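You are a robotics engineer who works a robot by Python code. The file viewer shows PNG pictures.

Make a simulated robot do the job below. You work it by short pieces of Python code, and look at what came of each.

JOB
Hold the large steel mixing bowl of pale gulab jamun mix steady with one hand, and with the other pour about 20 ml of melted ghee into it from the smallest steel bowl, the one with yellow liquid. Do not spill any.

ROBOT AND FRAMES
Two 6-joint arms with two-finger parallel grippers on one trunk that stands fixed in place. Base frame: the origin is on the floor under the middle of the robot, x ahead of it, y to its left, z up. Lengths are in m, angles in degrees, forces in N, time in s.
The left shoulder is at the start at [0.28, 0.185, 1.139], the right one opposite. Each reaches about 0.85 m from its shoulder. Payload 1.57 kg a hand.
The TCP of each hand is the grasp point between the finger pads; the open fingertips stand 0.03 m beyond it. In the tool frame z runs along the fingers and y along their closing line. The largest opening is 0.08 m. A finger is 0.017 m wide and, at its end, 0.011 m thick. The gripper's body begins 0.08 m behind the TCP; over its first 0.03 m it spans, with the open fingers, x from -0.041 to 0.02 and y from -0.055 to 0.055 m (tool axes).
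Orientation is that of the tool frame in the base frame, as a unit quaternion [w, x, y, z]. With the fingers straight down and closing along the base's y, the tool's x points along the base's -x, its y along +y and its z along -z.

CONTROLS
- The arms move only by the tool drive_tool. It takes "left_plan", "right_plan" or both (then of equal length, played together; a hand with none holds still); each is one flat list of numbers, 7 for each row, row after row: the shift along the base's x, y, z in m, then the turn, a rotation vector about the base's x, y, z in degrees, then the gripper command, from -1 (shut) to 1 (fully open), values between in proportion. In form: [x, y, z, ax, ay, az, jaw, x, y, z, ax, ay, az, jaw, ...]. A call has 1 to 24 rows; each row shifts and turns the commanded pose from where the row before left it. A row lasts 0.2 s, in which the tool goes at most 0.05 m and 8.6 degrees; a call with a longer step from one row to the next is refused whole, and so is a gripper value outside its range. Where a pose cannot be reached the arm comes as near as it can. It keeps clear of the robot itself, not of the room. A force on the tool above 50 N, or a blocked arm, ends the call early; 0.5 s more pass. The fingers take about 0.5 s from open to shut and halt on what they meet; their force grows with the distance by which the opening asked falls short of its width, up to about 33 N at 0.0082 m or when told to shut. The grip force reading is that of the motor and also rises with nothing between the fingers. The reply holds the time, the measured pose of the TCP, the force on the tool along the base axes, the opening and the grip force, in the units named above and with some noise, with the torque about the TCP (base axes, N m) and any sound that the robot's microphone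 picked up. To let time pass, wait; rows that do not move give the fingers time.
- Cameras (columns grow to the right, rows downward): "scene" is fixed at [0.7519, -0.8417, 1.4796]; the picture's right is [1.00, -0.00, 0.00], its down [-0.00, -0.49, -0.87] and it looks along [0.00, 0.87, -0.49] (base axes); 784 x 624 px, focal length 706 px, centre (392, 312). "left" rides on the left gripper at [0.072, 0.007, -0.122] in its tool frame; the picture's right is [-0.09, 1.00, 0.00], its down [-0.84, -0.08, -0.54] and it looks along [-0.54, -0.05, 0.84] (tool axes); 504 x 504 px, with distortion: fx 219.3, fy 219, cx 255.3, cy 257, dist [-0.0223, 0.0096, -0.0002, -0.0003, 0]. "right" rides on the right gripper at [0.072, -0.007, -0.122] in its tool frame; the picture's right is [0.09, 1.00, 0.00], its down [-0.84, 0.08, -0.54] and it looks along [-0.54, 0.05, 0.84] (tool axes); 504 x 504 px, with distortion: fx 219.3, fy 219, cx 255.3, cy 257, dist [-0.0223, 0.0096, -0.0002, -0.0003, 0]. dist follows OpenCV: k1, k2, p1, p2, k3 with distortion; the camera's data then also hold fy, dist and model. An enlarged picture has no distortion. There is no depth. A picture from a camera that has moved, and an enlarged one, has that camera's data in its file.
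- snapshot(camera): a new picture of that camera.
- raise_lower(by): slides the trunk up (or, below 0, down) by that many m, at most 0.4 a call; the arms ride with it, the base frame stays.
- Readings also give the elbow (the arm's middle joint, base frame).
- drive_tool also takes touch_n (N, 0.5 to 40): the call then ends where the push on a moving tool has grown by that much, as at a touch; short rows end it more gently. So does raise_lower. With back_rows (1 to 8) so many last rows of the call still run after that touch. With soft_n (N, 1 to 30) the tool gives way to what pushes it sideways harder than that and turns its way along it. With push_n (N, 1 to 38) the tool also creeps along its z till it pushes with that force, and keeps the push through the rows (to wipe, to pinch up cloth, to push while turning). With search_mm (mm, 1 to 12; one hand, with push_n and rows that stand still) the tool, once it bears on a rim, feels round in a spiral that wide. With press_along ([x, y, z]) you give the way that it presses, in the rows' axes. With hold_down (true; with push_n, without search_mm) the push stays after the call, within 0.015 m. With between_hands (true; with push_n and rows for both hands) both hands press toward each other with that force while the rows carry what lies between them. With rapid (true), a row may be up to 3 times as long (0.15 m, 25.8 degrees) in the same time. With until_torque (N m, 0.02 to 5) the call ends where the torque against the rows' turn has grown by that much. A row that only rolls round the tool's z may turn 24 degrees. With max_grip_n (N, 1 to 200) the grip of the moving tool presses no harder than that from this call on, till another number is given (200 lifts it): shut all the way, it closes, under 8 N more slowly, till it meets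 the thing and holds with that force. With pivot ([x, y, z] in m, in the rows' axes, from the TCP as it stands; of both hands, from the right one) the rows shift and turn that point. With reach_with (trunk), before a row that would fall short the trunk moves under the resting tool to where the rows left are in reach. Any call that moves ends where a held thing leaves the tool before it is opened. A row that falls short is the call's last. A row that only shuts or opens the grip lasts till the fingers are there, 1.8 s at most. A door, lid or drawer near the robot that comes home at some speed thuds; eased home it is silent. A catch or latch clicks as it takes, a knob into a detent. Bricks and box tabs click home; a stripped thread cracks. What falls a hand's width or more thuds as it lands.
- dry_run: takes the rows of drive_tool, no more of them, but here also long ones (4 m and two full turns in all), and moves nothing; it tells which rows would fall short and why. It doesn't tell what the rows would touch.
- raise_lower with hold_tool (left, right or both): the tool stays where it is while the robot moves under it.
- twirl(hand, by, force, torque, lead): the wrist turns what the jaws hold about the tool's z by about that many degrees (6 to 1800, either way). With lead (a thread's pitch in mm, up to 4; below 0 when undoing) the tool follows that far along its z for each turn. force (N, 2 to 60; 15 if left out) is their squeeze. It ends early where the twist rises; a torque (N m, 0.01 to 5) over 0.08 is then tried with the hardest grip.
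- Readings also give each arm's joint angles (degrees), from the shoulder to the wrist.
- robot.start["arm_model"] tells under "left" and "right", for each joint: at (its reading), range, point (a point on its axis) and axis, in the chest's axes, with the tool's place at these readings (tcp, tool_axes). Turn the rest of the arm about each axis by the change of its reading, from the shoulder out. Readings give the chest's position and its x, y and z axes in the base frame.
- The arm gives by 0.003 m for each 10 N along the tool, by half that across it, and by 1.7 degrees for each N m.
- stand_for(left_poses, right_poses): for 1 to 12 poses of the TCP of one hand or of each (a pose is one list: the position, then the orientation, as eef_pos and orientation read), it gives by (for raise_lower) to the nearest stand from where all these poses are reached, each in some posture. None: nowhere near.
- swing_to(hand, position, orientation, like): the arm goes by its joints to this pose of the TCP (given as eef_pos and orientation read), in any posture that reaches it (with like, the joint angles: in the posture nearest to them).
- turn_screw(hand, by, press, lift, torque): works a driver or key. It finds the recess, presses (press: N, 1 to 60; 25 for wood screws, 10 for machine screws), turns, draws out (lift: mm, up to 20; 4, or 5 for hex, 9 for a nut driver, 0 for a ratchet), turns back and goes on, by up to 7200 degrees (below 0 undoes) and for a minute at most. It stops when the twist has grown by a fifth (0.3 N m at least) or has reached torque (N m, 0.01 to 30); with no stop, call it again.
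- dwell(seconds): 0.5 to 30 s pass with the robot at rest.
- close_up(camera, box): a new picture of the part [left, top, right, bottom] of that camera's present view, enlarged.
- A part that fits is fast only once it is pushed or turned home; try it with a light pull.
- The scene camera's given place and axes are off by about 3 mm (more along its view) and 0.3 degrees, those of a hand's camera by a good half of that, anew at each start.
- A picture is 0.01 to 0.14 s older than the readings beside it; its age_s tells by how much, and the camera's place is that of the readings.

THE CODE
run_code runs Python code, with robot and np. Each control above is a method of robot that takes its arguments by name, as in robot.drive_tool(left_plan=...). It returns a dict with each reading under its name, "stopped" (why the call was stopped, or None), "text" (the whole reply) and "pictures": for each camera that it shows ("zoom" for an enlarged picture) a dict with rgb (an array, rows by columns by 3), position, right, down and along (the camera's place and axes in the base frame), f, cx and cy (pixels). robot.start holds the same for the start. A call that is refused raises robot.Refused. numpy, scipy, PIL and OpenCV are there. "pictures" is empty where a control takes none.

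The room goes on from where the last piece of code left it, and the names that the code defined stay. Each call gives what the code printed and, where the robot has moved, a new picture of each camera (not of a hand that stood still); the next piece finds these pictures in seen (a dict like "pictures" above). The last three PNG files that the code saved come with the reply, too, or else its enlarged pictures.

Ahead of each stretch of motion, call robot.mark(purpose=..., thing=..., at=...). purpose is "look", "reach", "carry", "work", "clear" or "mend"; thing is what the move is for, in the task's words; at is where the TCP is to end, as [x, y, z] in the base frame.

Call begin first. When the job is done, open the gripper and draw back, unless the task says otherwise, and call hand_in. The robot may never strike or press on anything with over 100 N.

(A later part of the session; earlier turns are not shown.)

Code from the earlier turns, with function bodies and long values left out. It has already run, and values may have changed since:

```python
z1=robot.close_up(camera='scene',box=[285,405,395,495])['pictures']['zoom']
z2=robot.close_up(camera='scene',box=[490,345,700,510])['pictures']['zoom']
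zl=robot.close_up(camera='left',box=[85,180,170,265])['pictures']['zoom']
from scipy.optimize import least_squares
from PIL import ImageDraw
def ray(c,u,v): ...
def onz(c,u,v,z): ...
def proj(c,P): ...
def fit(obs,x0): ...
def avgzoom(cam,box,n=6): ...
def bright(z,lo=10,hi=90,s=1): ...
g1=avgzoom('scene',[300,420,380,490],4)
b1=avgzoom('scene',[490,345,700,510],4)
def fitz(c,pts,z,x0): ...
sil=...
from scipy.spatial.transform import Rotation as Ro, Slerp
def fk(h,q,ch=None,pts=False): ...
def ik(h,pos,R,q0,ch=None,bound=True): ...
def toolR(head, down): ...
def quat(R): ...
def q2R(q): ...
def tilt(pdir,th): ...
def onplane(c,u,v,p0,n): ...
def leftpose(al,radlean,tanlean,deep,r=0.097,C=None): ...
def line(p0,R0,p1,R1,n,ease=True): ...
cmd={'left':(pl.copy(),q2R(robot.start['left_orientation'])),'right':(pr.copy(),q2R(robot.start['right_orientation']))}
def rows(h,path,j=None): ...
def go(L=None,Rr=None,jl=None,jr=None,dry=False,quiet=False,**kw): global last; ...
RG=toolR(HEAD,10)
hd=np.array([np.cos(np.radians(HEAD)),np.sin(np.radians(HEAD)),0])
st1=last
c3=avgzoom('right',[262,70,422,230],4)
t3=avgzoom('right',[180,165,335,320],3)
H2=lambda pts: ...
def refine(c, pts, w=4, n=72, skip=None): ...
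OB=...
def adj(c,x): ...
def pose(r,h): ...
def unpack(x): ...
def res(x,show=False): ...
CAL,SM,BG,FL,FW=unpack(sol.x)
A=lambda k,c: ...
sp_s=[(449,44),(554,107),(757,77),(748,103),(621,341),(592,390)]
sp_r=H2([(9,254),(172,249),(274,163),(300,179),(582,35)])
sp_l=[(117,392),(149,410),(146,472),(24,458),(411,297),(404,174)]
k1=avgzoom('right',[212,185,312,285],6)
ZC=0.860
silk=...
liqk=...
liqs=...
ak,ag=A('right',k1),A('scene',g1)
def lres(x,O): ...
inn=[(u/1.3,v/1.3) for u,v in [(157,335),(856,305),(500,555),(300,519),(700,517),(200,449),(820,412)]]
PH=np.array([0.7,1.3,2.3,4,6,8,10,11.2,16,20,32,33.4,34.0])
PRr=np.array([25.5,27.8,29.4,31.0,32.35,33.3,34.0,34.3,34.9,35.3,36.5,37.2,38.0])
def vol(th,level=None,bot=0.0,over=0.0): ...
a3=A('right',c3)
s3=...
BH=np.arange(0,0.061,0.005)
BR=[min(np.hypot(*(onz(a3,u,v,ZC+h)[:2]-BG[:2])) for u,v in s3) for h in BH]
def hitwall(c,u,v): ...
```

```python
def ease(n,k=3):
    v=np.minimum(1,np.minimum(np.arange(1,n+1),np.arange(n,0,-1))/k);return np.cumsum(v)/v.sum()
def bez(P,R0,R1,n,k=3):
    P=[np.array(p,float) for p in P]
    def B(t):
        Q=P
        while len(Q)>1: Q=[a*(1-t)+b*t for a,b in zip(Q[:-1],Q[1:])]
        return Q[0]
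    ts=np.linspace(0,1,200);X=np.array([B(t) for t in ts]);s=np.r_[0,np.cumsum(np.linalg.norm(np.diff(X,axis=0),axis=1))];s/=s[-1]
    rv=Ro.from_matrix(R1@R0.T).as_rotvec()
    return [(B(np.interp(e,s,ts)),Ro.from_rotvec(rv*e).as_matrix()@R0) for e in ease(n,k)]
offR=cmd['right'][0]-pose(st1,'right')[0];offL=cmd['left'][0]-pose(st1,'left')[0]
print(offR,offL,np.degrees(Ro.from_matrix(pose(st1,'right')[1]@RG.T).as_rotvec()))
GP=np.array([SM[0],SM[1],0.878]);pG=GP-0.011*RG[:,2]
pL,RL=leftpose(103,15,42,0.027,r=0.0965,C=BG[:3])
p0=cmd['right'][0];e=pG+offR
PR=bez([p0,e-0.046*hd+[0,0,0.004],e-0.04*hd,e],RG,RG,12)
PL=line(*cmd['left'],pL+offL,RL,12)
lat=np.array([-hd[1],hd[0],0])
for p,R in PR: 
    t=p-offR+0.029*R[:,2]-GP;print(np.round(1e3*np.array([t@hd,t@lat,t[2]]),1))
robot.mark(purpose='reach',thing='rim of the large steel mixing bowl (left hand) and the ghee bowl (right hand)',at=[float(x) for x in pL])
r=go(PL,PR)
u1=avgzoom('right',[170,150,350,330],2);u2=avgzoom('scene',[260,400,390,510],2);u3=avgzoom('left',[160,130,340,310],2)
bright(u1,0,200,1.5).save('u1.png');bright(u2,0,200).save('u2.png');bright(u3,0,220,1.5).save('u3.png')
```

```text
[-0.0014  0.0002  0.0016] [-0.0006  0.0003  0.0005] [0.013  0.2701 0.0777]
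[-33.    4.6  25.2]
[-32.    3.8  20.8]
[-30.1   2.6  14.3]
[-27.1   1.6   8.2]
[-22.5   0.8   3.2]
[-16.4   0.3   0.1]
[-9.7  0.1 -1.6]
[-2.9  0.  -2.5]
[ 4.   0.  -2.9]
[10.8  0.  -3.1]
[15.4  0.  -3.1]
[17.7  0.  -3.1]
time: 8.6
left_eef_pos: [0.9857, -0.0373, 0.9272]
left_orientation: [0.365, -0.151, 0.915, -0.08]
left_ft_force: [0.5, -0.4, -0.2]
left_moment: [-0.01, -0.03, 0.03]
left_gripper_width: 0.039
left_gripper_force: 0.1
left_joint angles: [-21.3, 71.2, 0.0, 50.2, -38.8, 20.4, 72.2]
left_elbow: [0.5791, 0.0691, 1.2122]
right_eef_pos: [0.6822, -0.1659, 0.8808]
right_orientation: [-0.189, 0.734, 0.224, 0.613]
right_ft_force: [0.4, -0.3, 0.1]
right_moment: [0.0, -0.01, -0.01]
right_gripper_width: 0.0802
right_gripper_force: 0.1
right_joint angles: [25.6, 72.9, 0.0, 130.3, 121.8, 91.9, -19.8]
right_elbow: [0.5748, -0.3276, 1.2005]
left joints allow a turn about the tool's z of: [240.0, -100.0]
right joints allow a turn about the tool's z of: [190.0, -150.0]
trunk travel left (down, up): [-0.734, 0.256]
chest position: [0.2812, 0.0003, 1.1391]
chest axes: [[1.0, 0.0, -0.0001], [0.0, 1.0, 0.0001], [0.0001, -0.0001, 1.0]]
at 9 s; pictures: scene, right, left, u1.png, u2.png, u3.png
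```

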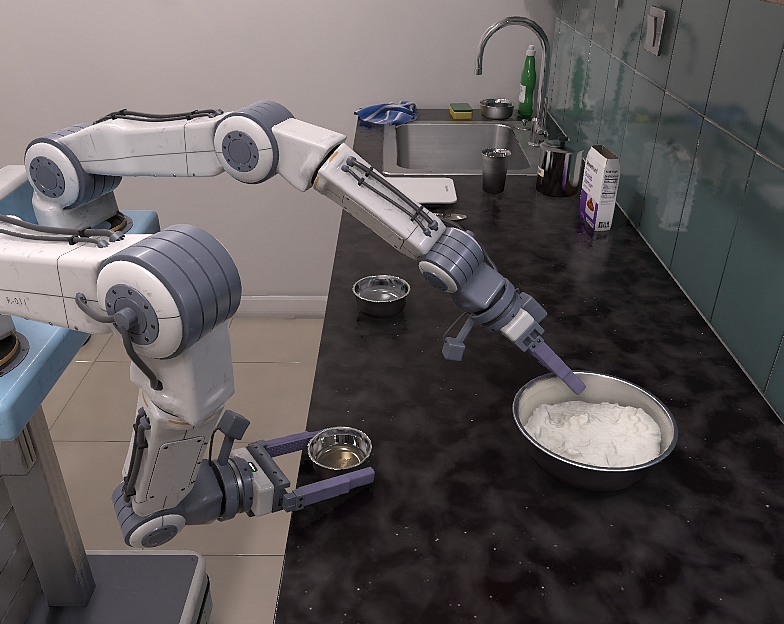

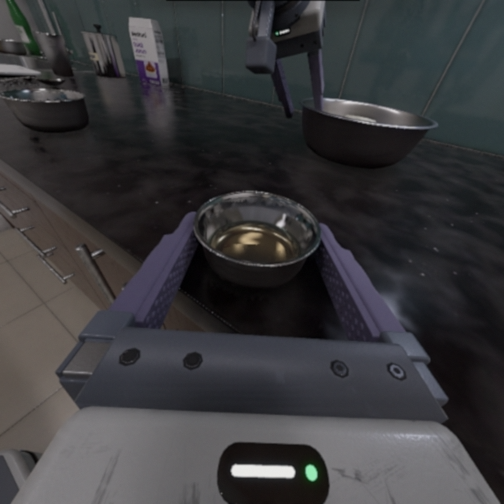

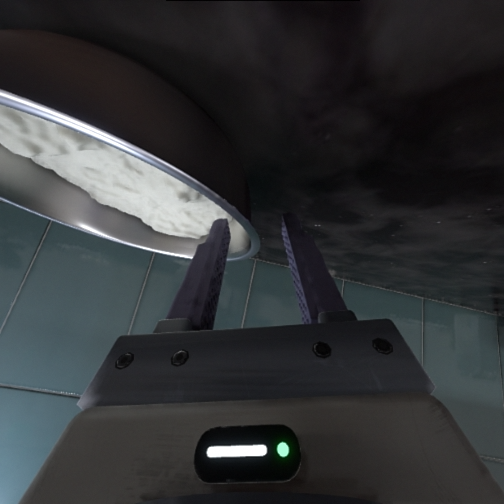

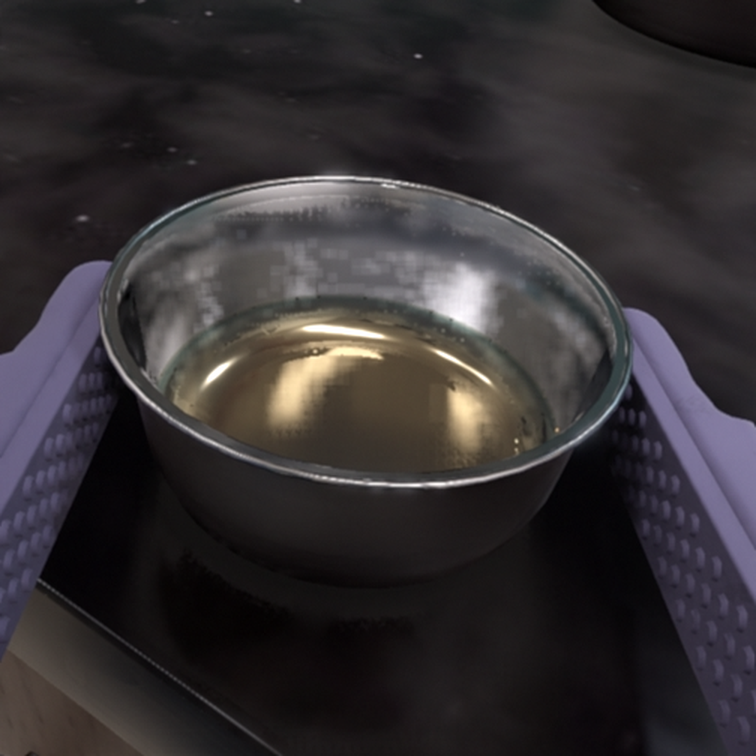

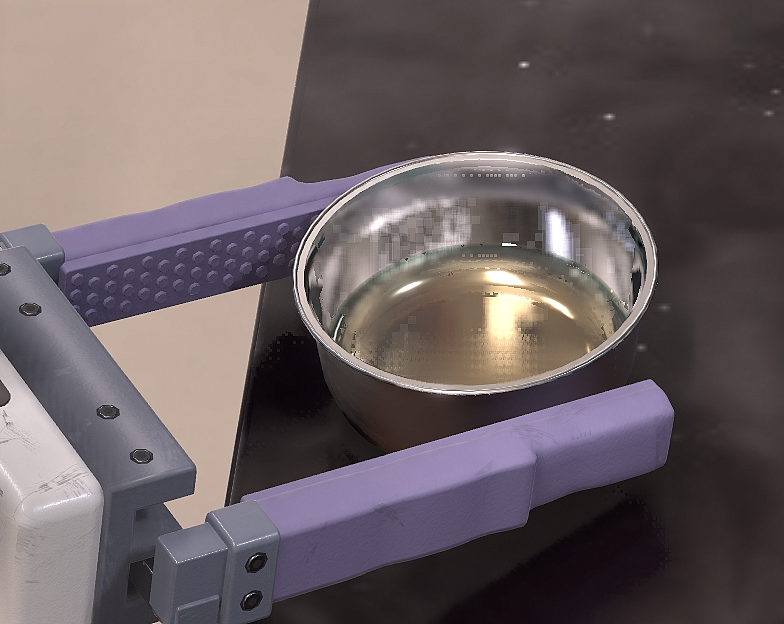

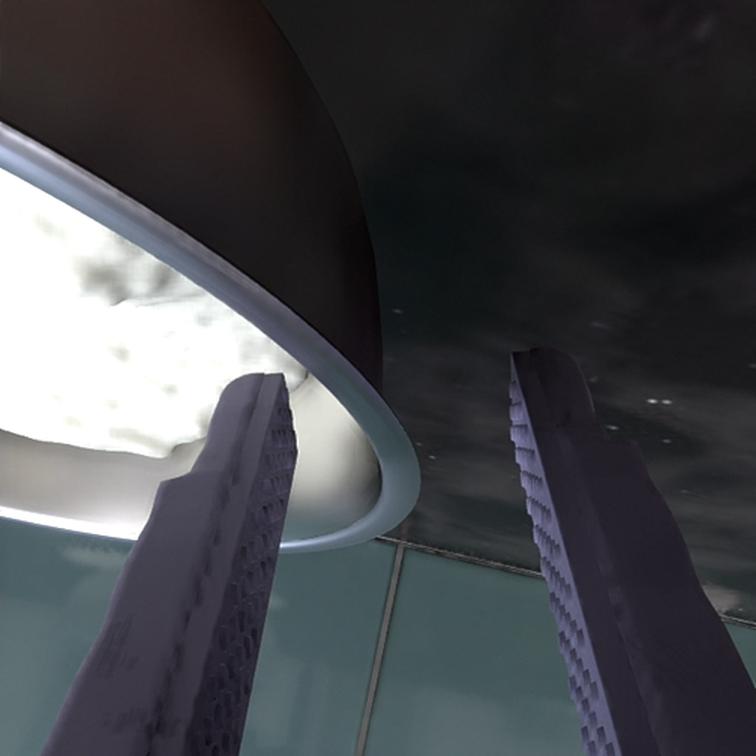

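```python
st2=last
robot.mark(purpose='work',thing='hold the large steel mixing bowl steady by its rim',at=[float(x) for x in pL])
r=go(L=[cmd['left']],jl=-1,max_grip_n=12)
robot.mark(purpose='reach',thing='smallest steel bowl with the melted ghee',at=[float(x) for x in pG])
r=go(Rr=[cmd['right']],jr=-1,max_grip_n=18)
st3=last
v1=avgzoom('right',[170,150,350,330],2);v2=avgzoom('scene',[260,400,390,510],2);v3=avgzoom('scene',[490,345,700,510],2)
bright(v1,0,200,1.5).save('u1.png');bright(v2,0,200).save('u2.png');bright(v3,0,255).save('u3.png')
```

```text
time: 11.1
left_eef_pos: [0.9859, -0.0383, 0.9282]
left_orientation: [0.367, -0.149, 0.915, -0.084]
left_ft_force: [0.5, -1.5, 0.5]
left_mean force: [-0.12, -0.55, 0.43]
left_moment: [-0.08, -0.04, -0.01]
left_gripper_width: 0.0074
left_gripper_force: 10.5
left_joint angles: [-21.2, 71.3, 0.0, 50.2, -38.6, 19.9, 71.9]
left_elbow: [0.5843, 0.0694, 1.2114]
right_eef_pos: [0.6822, -0.1658, 0.8807]
right_orientation: [-0.188, 0.734, 0.223, 0.614]
right_ft_force: [1.0, 0.8, -0.6]
right_mean force: [-0.22, 0.24, -0.06]
right_moment: [-0.01, 0.04, 0.0]
right_gripper_width: 0.0802
right_gripper_force: 0.0
right_joint angles: [25.6, 72.9, 0.0, 130.3, 121.8, 91.9, -19.8]
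right_elbow: [0.5748, -0.3276, 1.2005]
left joints allow a turn about the tool's z of: [240.0, -100.0]
trunk travel left (down, up): [-0.734, 0.256]
chest position: [0.2812, 0.0003, 1.1391]
chest axes: [[1.0, 0.0, -0.0001], [0.0, 1.0, 0.0001], [0.0001, -0.0001, 1.0]]
time: 12.3
left_eef_pos: [0.9858, -0.0383, 0.9282]
left_orientation: [0.366, -0.151, 0.915, -0.083]
left_ft_force: [1.2, -0.6, 1.4]
left_mean force: [0.78, -1.46, 1.04]
left_moment: [-0.09, -0.01, 0.0]
left_gripper_width: 0.0074
left_gripper_force: 10.5
left_joint angles: [-21.2, 71.3, 0.0, 50.1, -38.5, 20.0, 71.9]
left_elbow: [0.5843, 0.0694, 1.2114]
right_eef_pos: [0.6823, -0.1659, 0.8808]
right_orientation: [-0.189, 0.733, 0.223, 0.614]
right_ft_force: [-0.5, -0.4, -0.1]
right_mean force: [-0.09, -0.23, -0.04]
right_moment: [0.01, 0.03, -0.01]
right_gripper_width: 0.0713
right_gripper_force: 15.8
right_joint angles: [25.6, 72.9, 0.0, 130.3, 121.8, 91.9, -19.7]
right_elbow: [0.5748, -0.3276, 1.2005]
right joints allow a turn about the tool's z of: [190.0, -150.0]
trunk travel left (down, up): [-0.734, 0.256]
chest position: [0.2812, 0.0003, 1.1391]
chest axes: [[1.0, 0.0, -0.0001], [0.0, 1.0, 0.0001], [0.0001, -0.0001, 1.0]]
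at 12 s; pictures: scene, right, left, u1.png, u2.png, u3.png
```

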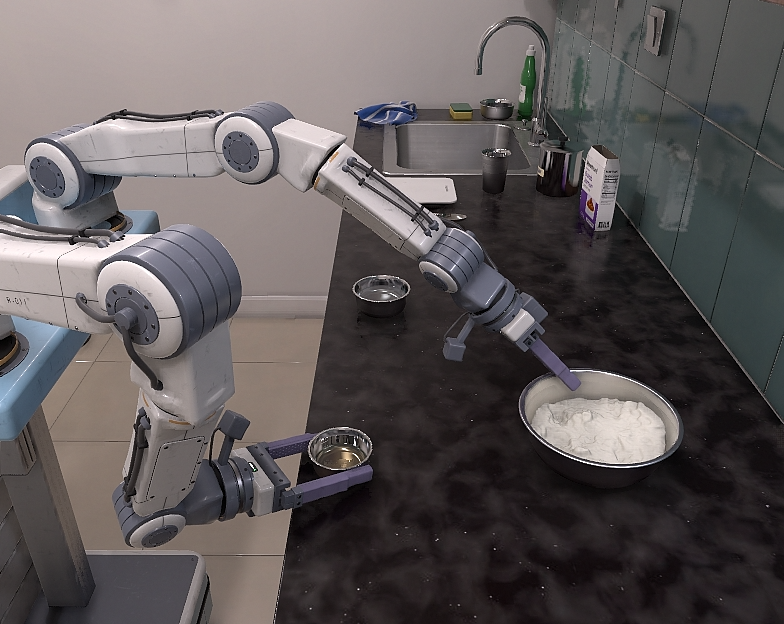

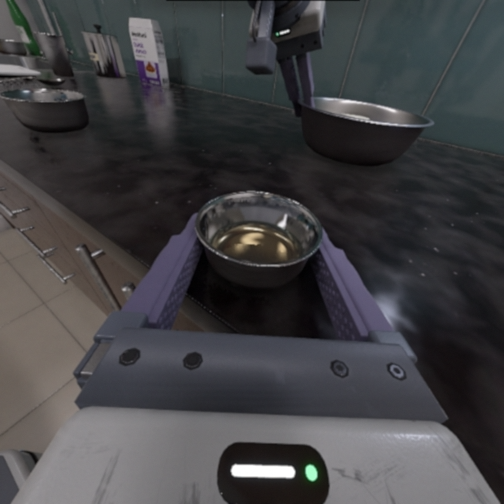

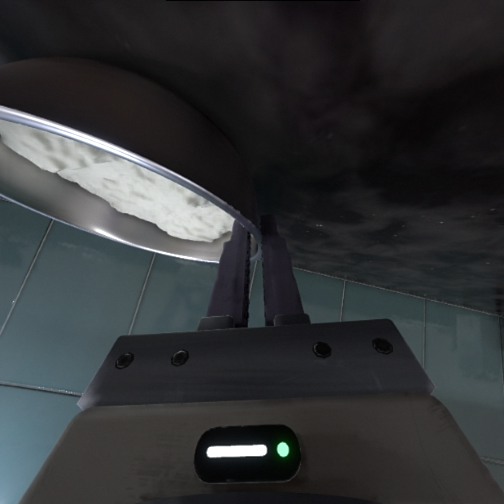

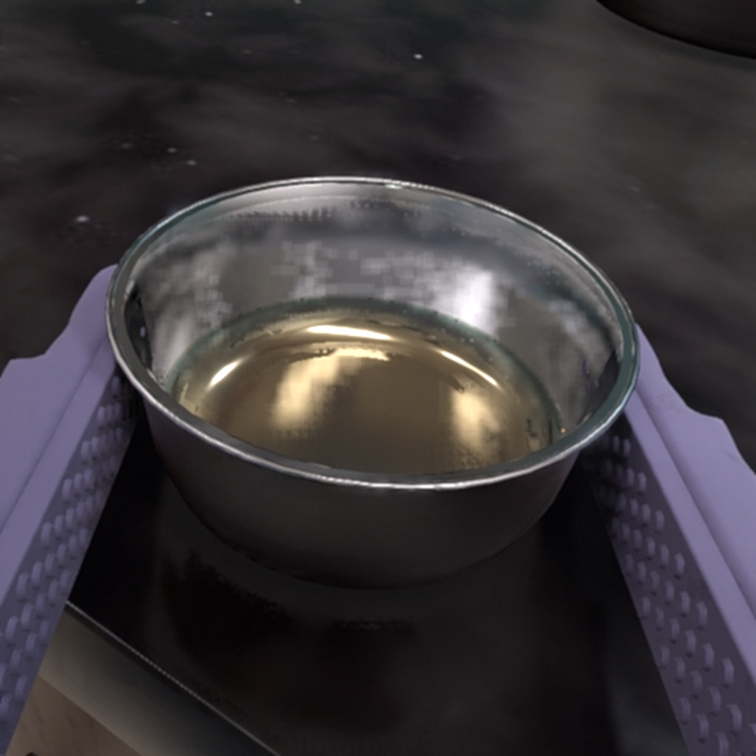

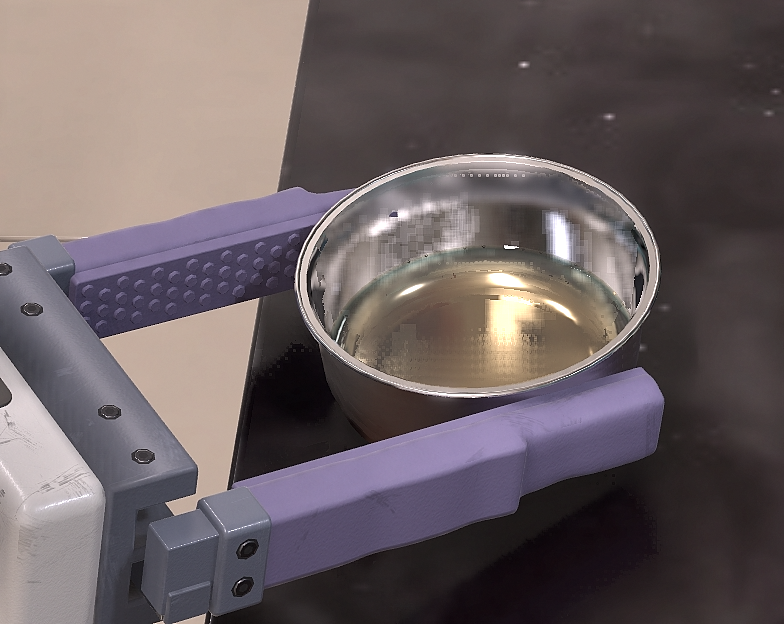

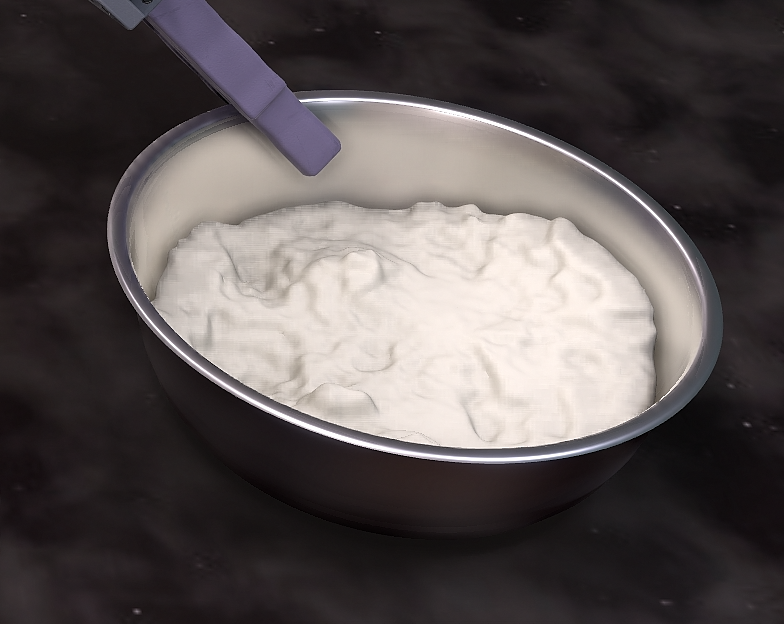

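```python
def circ(x,R,n=24):
    M=Ro.from_rotvec([x[3],x[4],0]).as_matrix();t=np.linspace(0,2*np.pi,n,endpoint=False)
    return x[:3]+(M@np.stack([R*np.cos(t),R*np.sin(t),0*t])).T
def fitpose(O,x0,R,tube):
    def f(x):
        M=Ro.from_rotvec([x[3],x[4],0]).as_matrix();out=[]
        for a,pts in O:
            P=np.array(pts);D=a['along']+np.outer((P[:,0]-a['cx'])/a['f'],a['right'])+np.outer((P[:,1]-a['cy'])/a['f'],a['down']);D/=np.linalg.norm(D,axis=1)[:,None]
            D=D@M;o=(a['position']-x[:3])@M;X=o+D*(-o[2]/D[:,2])[:,None];rr=np.linalg.norm(X[:,:2],axis=1);e=X[:,:2]/rr[:,None]
            fac=np.abs(D[:,2])/np.hypot(D[:,2],(D[:,:2]*e).sum(1));out+=list(((rr-(R-tube))*fac-tube)*1e3)
        return np.array(out)
    s=least_squares(f,x0,x_scale=[1e-3]*3+[.02]*2,loss='soft_l1',f_scale=0.2);return s.x,s.fun.std()
pb=refine(v3,[(107,232),(125,172),(180,123),(340,90),(440,102),(540,133),(640,190),(700,252),(722,325),(705,385),(660,426),(580,454),(490,463),(400,456),(300,428),(210,380),(150,326),(117,278)],5,skip=lambda u,v:205<u<310 and v<130)
print('before',fitpose([(A('scene',b1),OB[0][2])],np.r_[BG[:3],0,0],BG[3],0.002))
B2,e=fitpose([(A('scene',v3),pb)],np.r_[BG[:3],0,0],BG[3],0.002);print('now',B2,e)
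def smallpose(views,x0):
    O=[(A(k,c),refine(c,proj(A(k,c),circ(x0,SM[3]+0.0002)),6)) for k,c in views]
    return fitpose(O,x0,SM[3],0.0007)
for vs in ([('right',u1)],[('right',v1)],[('scene',v2)],[('right',v1),('scene',v2)]):
    x,e=smallpose(vs,np.r_[SM[:3],0,0]);print(x[:3],np.degrees(x[3:]),e)
S0=x.copy()
pT,RT=pose(st3,'right');cT=RT.T@(S0[:3]-pT);print('rim centre in tool',cT)
home=cmd['right']
def pourpose(lip,th,head,pd):
    T,p=tilt(pd,th);R0=toolR(head,10)
    return lip+T@(-0.040*p-R0@cT),T@R0
for head,pd in ((34,34),(34,15),(25,10),(25,0),(20,0)):
    q=st3['right_joint angles'];print(head,pd)
    for th in (0,15,30,45,55,62):
        p,R=pourpose(np.array([1.015,-0.14,0.975-0.025*min(1,th/35)]),th,head,pd);q,e=ik('right',p,R,q);print('  ',th,p,np.round(q),round(e,1))
```

```text
before (array([ 1.0088, -0.1378,  0.9281, -0.0084,  0.0012]), np.float64(0.11213026393778991))
now [ 1.0173 -0.1325  0.9282 -0.0086  0.0019] 0.09929621845288478
[ 0.6926 -0.1595  0.8924] [0.1267 0.0962] 0.10040073993564184
[ 0.6935 -0.16    0.8921] [0.4614 0.2156] 0.07172327099883345
[ 0.6917 -0.1597  0.8931] [-0.2997 -0.3989] 0.08577047491244259
[ 0.6917 -0.1599  0.8932] [-0.3137 -0.0257] 0.18776615513603137
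rim centre in tool [0.0141 0.0002 0.0089]
34 34
   0 [ 0.9724 -0.1684  0.9626] [ 12.  70.   0.  75. 123.  57.  30.] 0.0
   15 [ 0.9712 -0.1693  0.9656] [ 11.  63.   0.  75. 107.  42.  45.] 0.0
   30 [ 0.973  -0.1681  0.9685] [ 8. 61.  0. 67. 74. 32. 79.] 0.0
   45 [ 0.9776 -0.1649  0.9775] [  5.  64.   0.  50.  33.  42. 121.] 0.0
   55 [ 0.9821 -0.1619  0.9848] [  3.  79.   0.  13.  16.  68. 140.] 0.5
   62 [ 0.9859 -0.1594  0.9894] [  1.  78.   0.  13.  11.  70. 143.] 16.2
34 15
   0 [ 0.9669 -0.1564  0.9626] [ 11.  69.   0.  77. 125.  58.  28.] 0.0
   15 [ 0.9655 -0.1568  0.9654] [ 10.  63.   0.  76. 109.  43.  48.] 0.0
   30 [ 0.9675 -0.1563  0.9682] [ 9. 62.  0. 67. 76. 37. 85.] 0.0
   45 [ 0.9728 -0.1548  0.9771] [  7.  67.   0.  46.  41.  49. 126.] 0.0
   55 [ 0.978  -0.1535  0.9844] [  5.  80.   0.  13.  27.  70. 147.] 6.5
   62 [ 0.9824 -0.1523  0.9889] [  5.  80.   0.  13.  24.  72. 151.] 23.5
25 10
   0 [ 0.9654 -0.1515  0.9626] [  7.  66.   0.  85. 141.  56.  18.] 0.0
   15 [ 0.9639 -0.1517  0.9655] [  7.  60.   0.  84. 127.  38.  35.] 0.0
   30 [ 0.966  -0.1514  0.9683] [ 6. 58.  0. 75. 88. 26. 78.] 0.0
   45 [ 0.9714 -0.1504  0.9772] [  4.  62.   0.  56.  39.  38. 132.] 0.0
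   55 [ 0.9767 -0.1495  0.9846] [  3.  73.   0.  28.  23.  60. 152.] 0.0
   62 [ 0.9812 -0.1487  0.9891] [  3.  79.   0.  13.  19.  71. 159.] 14.9
25 0
   0 [ 0.9647 -0.1445  0.9626] [  6.  66.   0.  85. 142.  56.  17.] 0.0
   15 [ 0.9633 -0.1445  0.9653] [  6.  60.   0.  84. 128.  40.  37.] 0.0
   30 [ 0.9653 -0.1445  0.968 ] [ 6. 59.  0. 76. 92. 29. 78.] 0.0
   45 [ 0.9707 -0.1445  0.9768] [  5.  62.   0.  58.  48.  39. 130.] 0.0
   55 [ 0.976  -0.1445  0.9841] [  5.  72.   0.  33.  32.  58. 152.] 0.0
   62 [ 0.9805 -0.1445  0.9886] [  5.  80.   0.  13.  27.  71. 162.] 11.9
20 0
   0 [ 0.9644 -0.1436  0.9626] [  4.  65.   0.  88. 151.  56.  13.] 0.0
   15 [ 0.9629 -0.1436  0.9654] [  4.  59.   0.  87. 139.  37.  29.] 0.0
   30 [ 0.965  -0.1436  0.9682] [ 4. 57.  0. 79. 99. 23. 74.] 0.0
   45 [ 0.9705 -0.1436  0.977 ] [  3.  60.   0.  61.  42.  33. 136.] 0.0
   55 [ 0.9758 -0.1436  0.9844] [  3.  69.   0.  38.  27.  53. 157.] 0.0
   62 [ 0.9803 -0.1436  0.9889] [  3.  79.   0.  13.  22.  70. 166.] 9.2
at 12 s; pictures: none, as the robot has not moved
```

```python
from scipy.spatial import cKDTree
BN=BG[:3]+[0.0085,0.0053,0]
def box(a,b,s=0.005): return np.stack(np.meshgrid(*[np.linspace(x,y,max(2,int(abs(y-x)/s)+1)) for x,y in zip(a,b)]),-1).reshape(-1,3)
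def cloud(w): return np.vstack([box([-.009,s*w/2,-.08],[.009,s*(w/2+.018),0]) for s in(1,-1)]+[box([-.009,s*w/2,0],[.009,s*(w/2+.011),.03]) for s in(1,-1)]+[box([-.02,-.057,-.14],[.02,.057,-.08]),box([-.045,-.02,-.13],[-.02,.02,-.08]),box([.05,-.025,-.15],[.095,.025,-.11]),box([-.045,-.05,-.27],[.045,.05,-.14],.01)])
pl_,Rl_=pose(st3,'left');TL=cKDTree(pl_+cloud(0.007)@Rl_.T)
TB=cKDTree(np.vstack([circ(np.r_[BN+[0,0,.002],0,0],r,200) for r in(.094,.1)]))
bowlT=np.vstack([(circ(np.r_[S0[:2],ZC+h,0,0],r,48)-pT)@RT for h,r in((0,.027),(.005,.0325),(.02,.036),(.0335,.040))])
CR=np.vstack([cloud(0.072),bowlT])
PHD,PD=22,0
def PP(th):
    s=min(1,th/36);s=s*s*(3-2*s)
    return pourpose(np.array([1.005,-0.146,0.980-0.033*s]),th,PHD,PD)
p1,R1=PP(0);p0,R0=home
CARRY=bez([p0,p0+[0,0,0.10],p1+[-0.16,-0.03,0.012],p1],R0,R1,20,4)
TILT=[PP(t) for t in 28*ease(8,2)]
q=st3['right_joint angles']
for p,R in CARRY+TILT+[PP(t) for t in (35,42,50,56,60)]:
    X=p+CR@R.T;q,e=ik('right',p,R,q);print(p,round(TL.query(X)[0].min(),3),round(TB.query(X)[0].min(),3),np.round(q),round(e,1))
go(Rr=CARRY[1::2]+TILT[1::2]+[PP(t) for t in (35,42,50,56,60)],dry=True);
```

```text
[ 0.6809 -0.1652  0.8863] 0.137 0.192 [ 26.  72.   0. 132. 122.  92. -20.] 0.0
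[ 0.6817 -0.1653  0.8958] 0.131 0.19 [ 25.  70.   0. 133. 122.  92. -20.] 0.0
[ 0.6846 -0.1656  0.9098] 0.122 0.186 [ 25.  68.   0. 135. 123.  92. -19.] 0.0
[ 0.6922 -0.1663  0.9273] 0.109 0.179 [ 24.  64.   0. 136. 125.  91. -16.] 0.0
[ 0.7043 -0.1672  0.942 ] 0.095 0.169 [ 23.  60.   0. 136. 127.  90. -13.] 0.0
[ 0.7198 -0.1681  0.953 ] 0.08 0.156 [ 21.  58.   0. 135. 129.  88. -10.] 0.0
[ 0.7372 -0.1686  0.9608] 0.067 0.142 [ 20.  56.   0. 133. 131.  86.  -7.] 0.0
[ 0.7556 -0.1688  0.9661] 0.055 0.126 [ 18.  55.   0. 131. 133.  84.  -4.] 0.0
[ 0.7744 -0.1687  0.9696] 0.045 0.108 [ 17.  54.   0. 128. 135.  82.  -2.] 0.0
[ 0.7934 -0.1681  0.9717] 0.034 0.091 [ 15.  54.   0. 125. 136.  79.   1.] 0.0
[ 0.8125 -0.1673  0.9729] 0.024 0.074 [ 14.  55.   0. 121. 138.  77.   3.] 0.0
[ 0.8315 -0.166   0.9733] 0.022 0.057 [ 13.  55.   0. 118. 140.  75.   5.] 0.0
[ 0.8506 -0.1645  0.9732] 0.022 0.042 [ 12.  56.   0. 114. 141.  72.   6.] 0.0
[ 0.8696 -0.1626  0.9727] 0.026 0.03 [ 11.  57.   0. 110. 142.  70.   8.] 0.0
[ 0.8886 -0.1603  0.9719] 0.027 0.025 [  9.  58.   0. 106. 143.  67.   9.] 0.0
[ 0.9075 -0.1578  0.9709] 0.019 0.023 [  8.  60.   0. 102. 145.  64.  11.] 0.0
[ 0.9263 -0.1549  0.9696] 0.015 0.022 [  7.  61.   0.  97. 146.  62.  12.] 0.0
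[ 0.9405 -0.1525  0.9687] 0.014 0.021 [  7.  62.   0.  94. 146.  60.  13.] 0.0
[ 0.9498 -0.1509  0.968 ] 0.012 0.021 [  6.  63.   0.  91. 147.  58.  14.] 0.0
[ 0.9545 -0.15    0.9676] 0.012 0.023 [  6.  64.   0.  90. 147.  57.  14.] 0.0
[ 0.9541 -0.15    0.9691] 0.01 0.024 [  6.  63.   0.  91. 146.  55.  16.] 0.0
[ 0.9535 -0.15    0.9705] 0.008 0.026 [  6.  61.   0.  91. 143.  50.  20.] 0.0
[ 0.9531 -0.15    0.9704] 0.008 0.026 [  6.  59.   0.  90. 140.  45.  24.] 0.0
[ 0.953  -0.15    0.9691] 0.008 0.025 [  6.  58.   0.  89. 136.  40.  30.] 0.0
[ 0.9532 -0.15    0.9673] 0.008 0.023 [  6.  57.   0.  88. 130.  36.  37.] 0.0
[ 0.9536 -0.15    0.9655] 0.008 0.022 [  6.  57.   0.  86. 123.  32.  45.] 0.0
[ 0.9542 -0.15    0.9642] 0.009 0.02 [  5.  57.   0.  84. 113.  28.  57.] 0.0
[ 0.9546 -0.15    0.9639] 0.01 0.02 [  5.  57.   0.  82. 107.  27.  63.] 0.0
[ 0.9566 -0.15    0.9659] 0.011 0.022 [ 5. 57.  0. 76. 81. 26. 92.] 0.0
[ 0.9592 -0.15    0.9716] 0.009 0.025 [  5.  58.   0.  68.  56.  30. 120.] 0.0
[ 0.9631 -0.15    0.9777] 0.011 0.027 [  5.  62.   0.  55.  38.  42. 142.] 0.0
[ 0.9665 -0.15    0.9819] 0.013 0.028 [  5.  67.   0.  41.  29.  54. 153.] 0.0
[ 0.969  -0.15    0.9845] 0.014 0.029 [  4.  76.   0.  22.  25.  67. 161.] 0.0
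every row is in reach
at 12 s; pictures: scene
```

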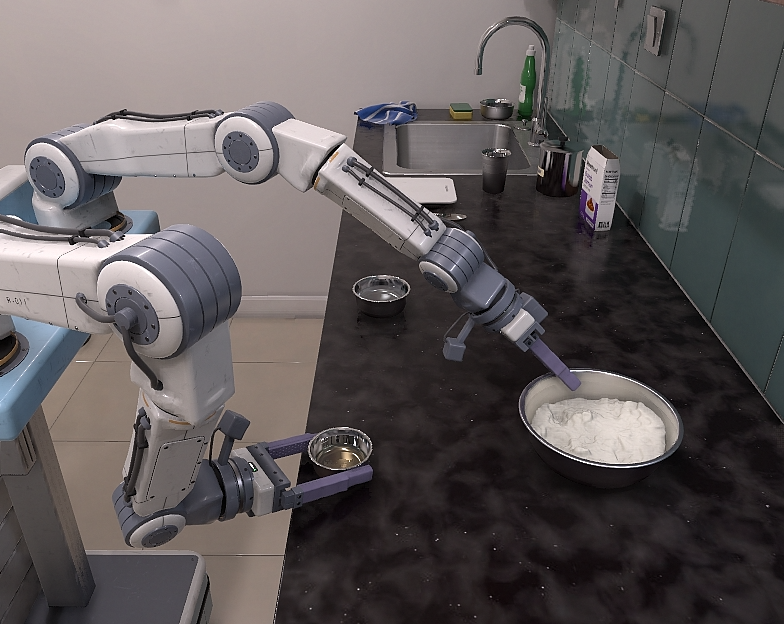

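```python
PHD,PD=23,0
def PP(th):
    s=min(1,th/36);s=s*s*(3-2*s)
    return pourpose(np.array([1.005,-0.158,0.980-0.035*s]),th,PHD,PD)
p1,R1=PP(0)
CARRY=bez([p0,p0+[0,0,0.10],p1+[-0.16,-0.03,0.012],p1],R0,R1,20,4)
TILT=[PP(t) for t in 27*ease(9,2)]
print(np.min([[TL.query(p+CR@R.T)[0].min(),TB.query(p+CR@R.T)[0].min()] for p,R in CARRY+TILT+[PP(t) for t in (35,42,50,56)]],0))
robot.mark(purpose='carry',thing='smallest steel bowl with the melted ghee, over the mixing bowl',at=[float(x) for x in p1])
r=go(Rr=CARRY);st4=last
def inhand(st,c):
    p,R=pose(st,'right');ax=R@RT.T@[0,0,1];rv=np.cross([0,0,1],ax);rv=rv/(np.linalg.norm(rv)+1e-9)*np.arccos(min(1,ax[2]))
    return np.r_[p+R@cT,rv[:2]]
w1=avgzoom('right',[170,150,350,330],1)
xe=inhand(st4,w1);x,e=smallpose([('right',w1)],xe);print(x[:3]-xe[:3],np.degrees(x[3:]),e)
if not r['stopped'] and np.degrees(np.abs(x[3:])).max()<3:
    robot.mark(purpose='work',thing='pour about 20 ml of melted ghee into the mixing bowl',at=[float(x) for x in PP(52)[0]])
    r=go(Rr=TILT);st5=last
w2=avgzoom('right',[180,160,340,320],1);w3=avgzoom('scene',[490,345,650,475],1)
bright(w2,0,200,2).save('u1.png');bright(w3,0,255,1.3).save('u2.png')
```

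```text
[0.0186 0.0142]
time: 16.9
left_eef_pos: [0.9855, -0.0382, 0.9282]
left_orientation: [0.366, -0.151, 0.915, -0.083]
left_ft_force: [0.1, -0.8, 0.4]
left_moment: [-0.14, 0.05, 0.02]
left_gripper_width: 0.0074
left_gripper_force: 10.2
left_joint angles: [-21.2, 71.2, 0.0, 50.2, -38.4, 20.0, 71.9]
left_elbow: [0.5831, 0.0682, 1.2117]
right_eef_pos: [0.9561, -0.1622, 0.9653]
right_orientation: [-0.13, 0.752, 0.152, 0.628]
right_ft_force: [-0.8, 0.6, 0.2]
right_moment: [-0.04, 0.02, -0.01]
right_gripper_width: 0.0713
right_gripper_force: 16.5
right_joint angles: [7.6, 64.4, 0.0, 88.5, 143.4, 57.2, 16.2]
right_elbow: [0.5875, -0.2289, 1.2504]
right joints allow a turn about the tool's z of: [150.0, -180.0]
trunk travel left (down, up): [-0.734, 0.256]
chest position: [0.2812, 0.0003, 1.1391]
chest axes: [[1.0, 0.0, -0.0001], [0.0, 1.0, 0.0001], [0.0001, -0.0001, 1.0]]
[ 0.0025  0.001  -0.0014] [-0.0923  0.2909] 0.10809285801549878
time: 19.2
left_eef_pos: [0.9856, -0.0382, 0.9282]
left_orientation: [0.366, -0.151, 0.915, -0.083]
left_ft_force: [-0.5, -0.9, 2.1]
left_moment: [-0.11, 0.04, -0.02]
left_gripper_width: 0.0073
left_gripper_force: 9.8
left_joint angles: [-21.2, 71.2, 0.0, 50.2, -38.5, 20.0, 71.9]
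left_elbow: [0.581, 0.0697, 1.212]
right_eef_pos: [0.9556, -0.1625, 0.9614]
right_orientation: [-0.161, 0.876, 0.119, 0.438]
right_ft_force: [-0.4, -0.8, -0.6]
right_moment: [0.02, 0.03, 0.0]
right_gripper_width: 0.0713
right_gripper_force: 15.8
right_joint angles: [7.2, 57.8, 0.0, 80.9, 106.0, 29.6, 62.6]
right_elbow: [0.5768, -0.2243, 1.2819]
right joints allow a turn about the tool's z of: [110.0, -230.0]
trunk travel left (down, up): [-0.734, 0.256]
chest position: [0.2812, 0.0003, 1.1391]
chest axes: [[1.0, 0.0, -0.0001], [0.0, 1.0, 0.0001], [0.0001, -0.0001, 1.0]]
at 21 s; pictures: scene, right, u1.png, u2.png
```

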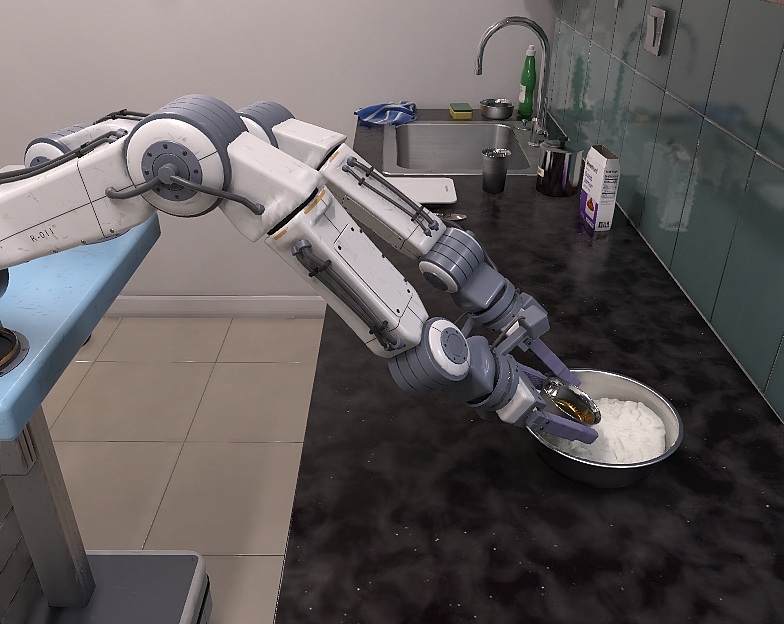

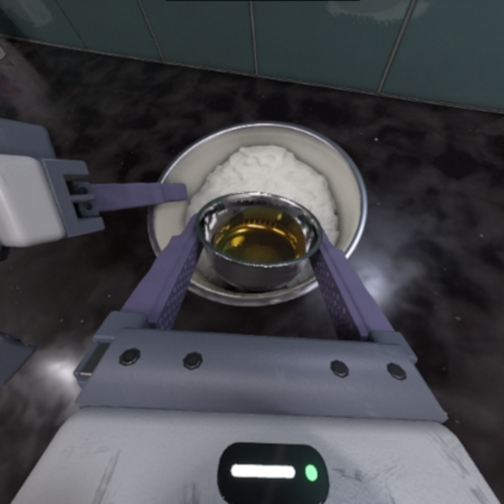

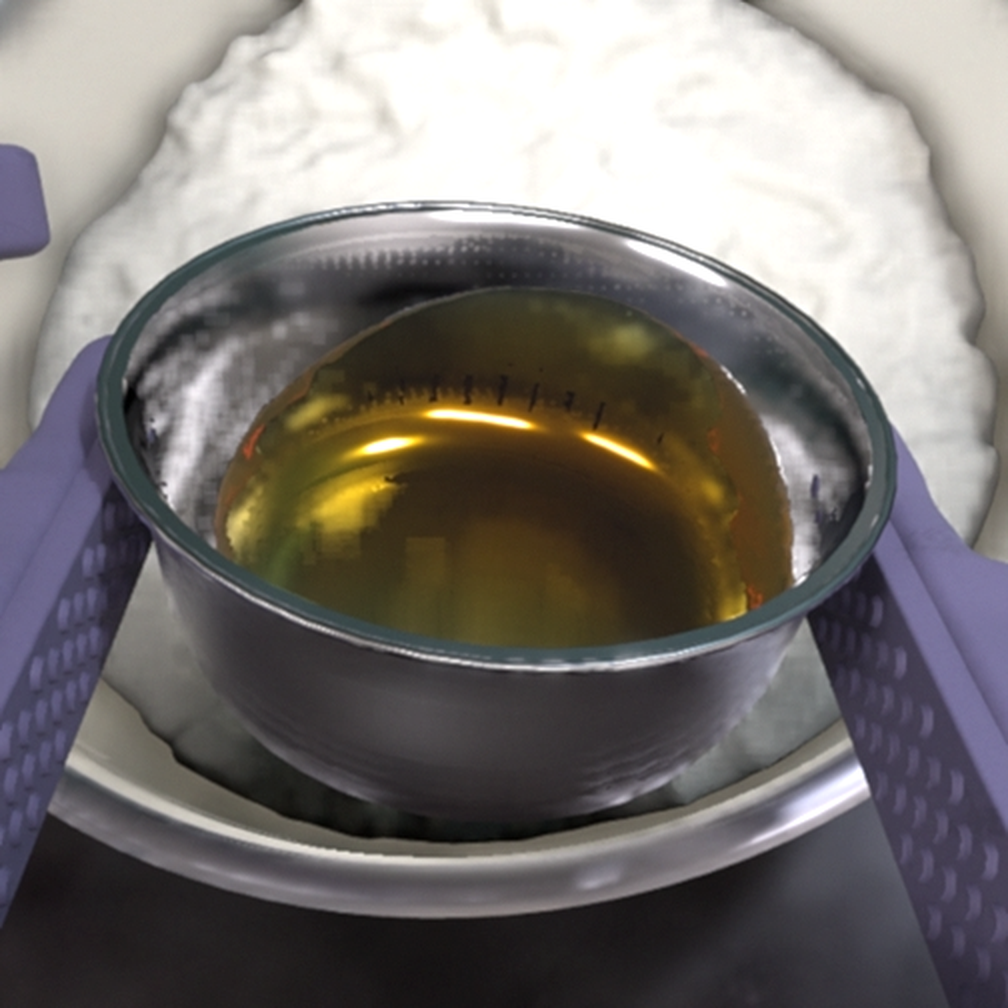

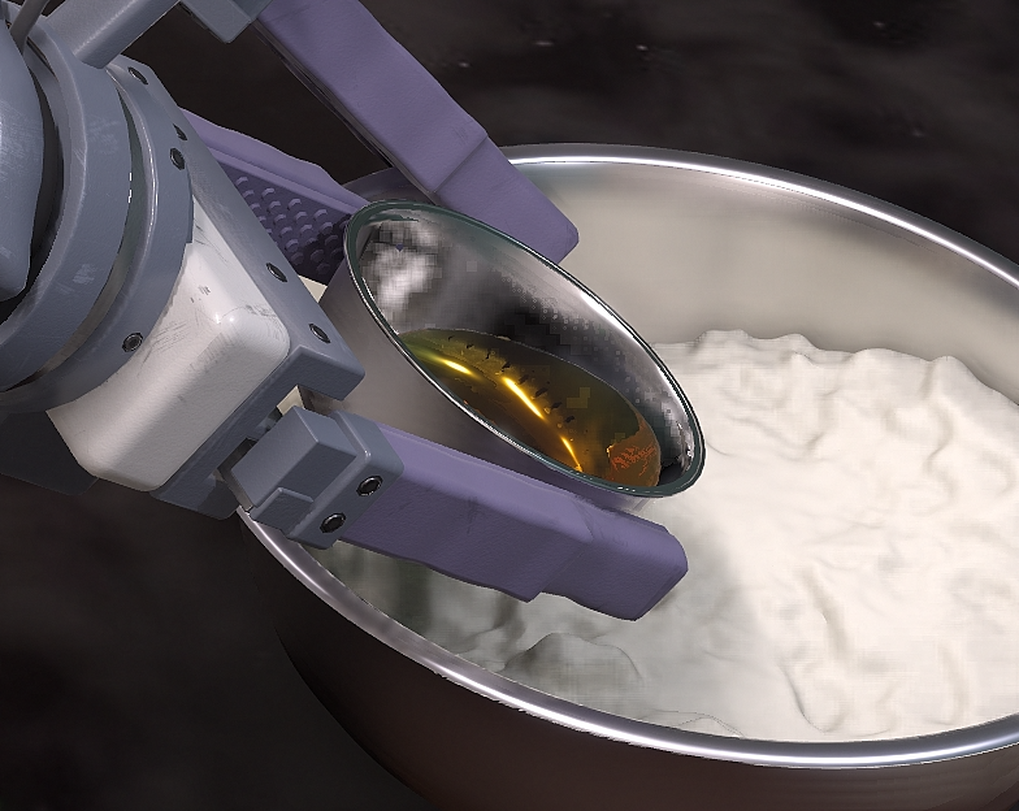

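```python
def liqlevel(a,x,pts):
    M=Ro.from_rotvec([x[3],x[4],0]).as_matrix();base=x[:3]-M[:,2]*(SM[2]-ZC);out=[]
    for u,v in pts:
        d=ray(a,u,v);s0=np.linalg.norm(x[:3]-a['position']);s=np.arange(s0-0.05,s0+0.08,0.00005)
        X=a['position']+np.outer(s,d);Y=(X-base)@M*1e3
        ins=(Y[:,2]<34)&(Y[:,2]>0.7)&(np.hypot(Y[:,0],Y[:,1])<np.interp(Y[:,2],PH,PRr))
        if ins.any(): out.append((X[np.where(ins)[0][-1],2]-base[2])*1e3)
    return np.array(out),np.degrees(np.hypot(x[3],x[4]))
xe=inhand(st5,w2);print(np.degrees(xe[3:]))
for k,c,pts in (('right',w2,H2([(217,520),(232,460),(270,403),(330,353),(400,311),(450,294),(510,286),(590,295),(660,322),(720,367),(770,435),(791,520)])),
                ('scene',w3,[(u/1.3,v/1.3) for u,v in [(405,332),(450,328),(500,337),(560,358),(610,388),(645,420),(661,460)]])):
    x,e=smallpose([(k,c)],xe);lv,th=liqlevel(A(k,c),x,pts);print(k,x[:3]-xe[:3],np.degrees(x[3:]),e,np.round(lv,2),[round(vol(th,np.median(lv),b),1) for b in (0,1)])
```

```text
[-0.121  26.7674]
right [ 0.0012  0.0005 -0.0028] [-0.1388 27.5577] 0.0964092011351253 [7.42 8.17 8.39 7.74 7.95 7.93 7.76 7.49 7.45 7.52 8.04 7.73] [np.float64(30.5), np.float64(28.6)]
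scene [ 0.004   0.0106 -0.0075] [-0.9843 26.2756] 0.07901163752466996 [7.73 8.34 7.94 7.59 7.41 8.13 9.7 ] [np.float64(30.2), np.float64(28.3)]
at 21 s; pictures: none, as the robot has not moved
```

```python
def liqline(x,level,n=72):
    M=Ro.from_rotvec([x[3],x[4],0]).as_matrix();base=x[:3]-M[:,2]*(SM[2]-ZC);out=[]
    h=np.r_[np.full(100,0.7),np.linspace(0.7,34,700)];r=np.r_[np.linspace(0,25.5,100),np.interp(h[100:],PH,PRr)]
    for t in np.linspace(0,2*np.pi,n,endpoint=False):
        X=np.stack([r*np.cos(t),r*np.sin(t),h],1)@M.T
        for k in np.where(np.diff(np.sign(X[:,2]-level))!=0)[0]: out.append(base+X[k]/1e3)
    return np.array(out)
def overlay(k,c,x,levels,name,s=3,crop=None,lo=0,hi=170):
    im=bright(c,lo,hi,s);d=ImageDraw.Draw(im)
    for lv,col in zip(levels,('red','cyan','lime')):
        for u,v in proj(A(k,c),liqline(x,lv))*s: d.ellipse([u-1.2,v-1.2,u+1.2,v+1.2],fill=col)
    (im.crop(crop) if crop else im).save(name)
xv,_=smallpose([('right',v1)],S0);xw,_=smallpose([('right',w1)],inhand(st4,w1));x5,_=smallpose([('right',w2)],inhand(st5,w2))
overlay('right',v1,xv,(10,12),'u1.png',crop=(190,330,1310,1000))
overlay('right',w1,xw,(10,12),'u2.png',crop=(190,330,1310,1000))
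overlay('right',w2,x5,(7.5,8.6),'u3.png',crop=(130,280,1360,1030))
```

```text
at 21 s; pictures: u1.png, u2.png, u3.png
```

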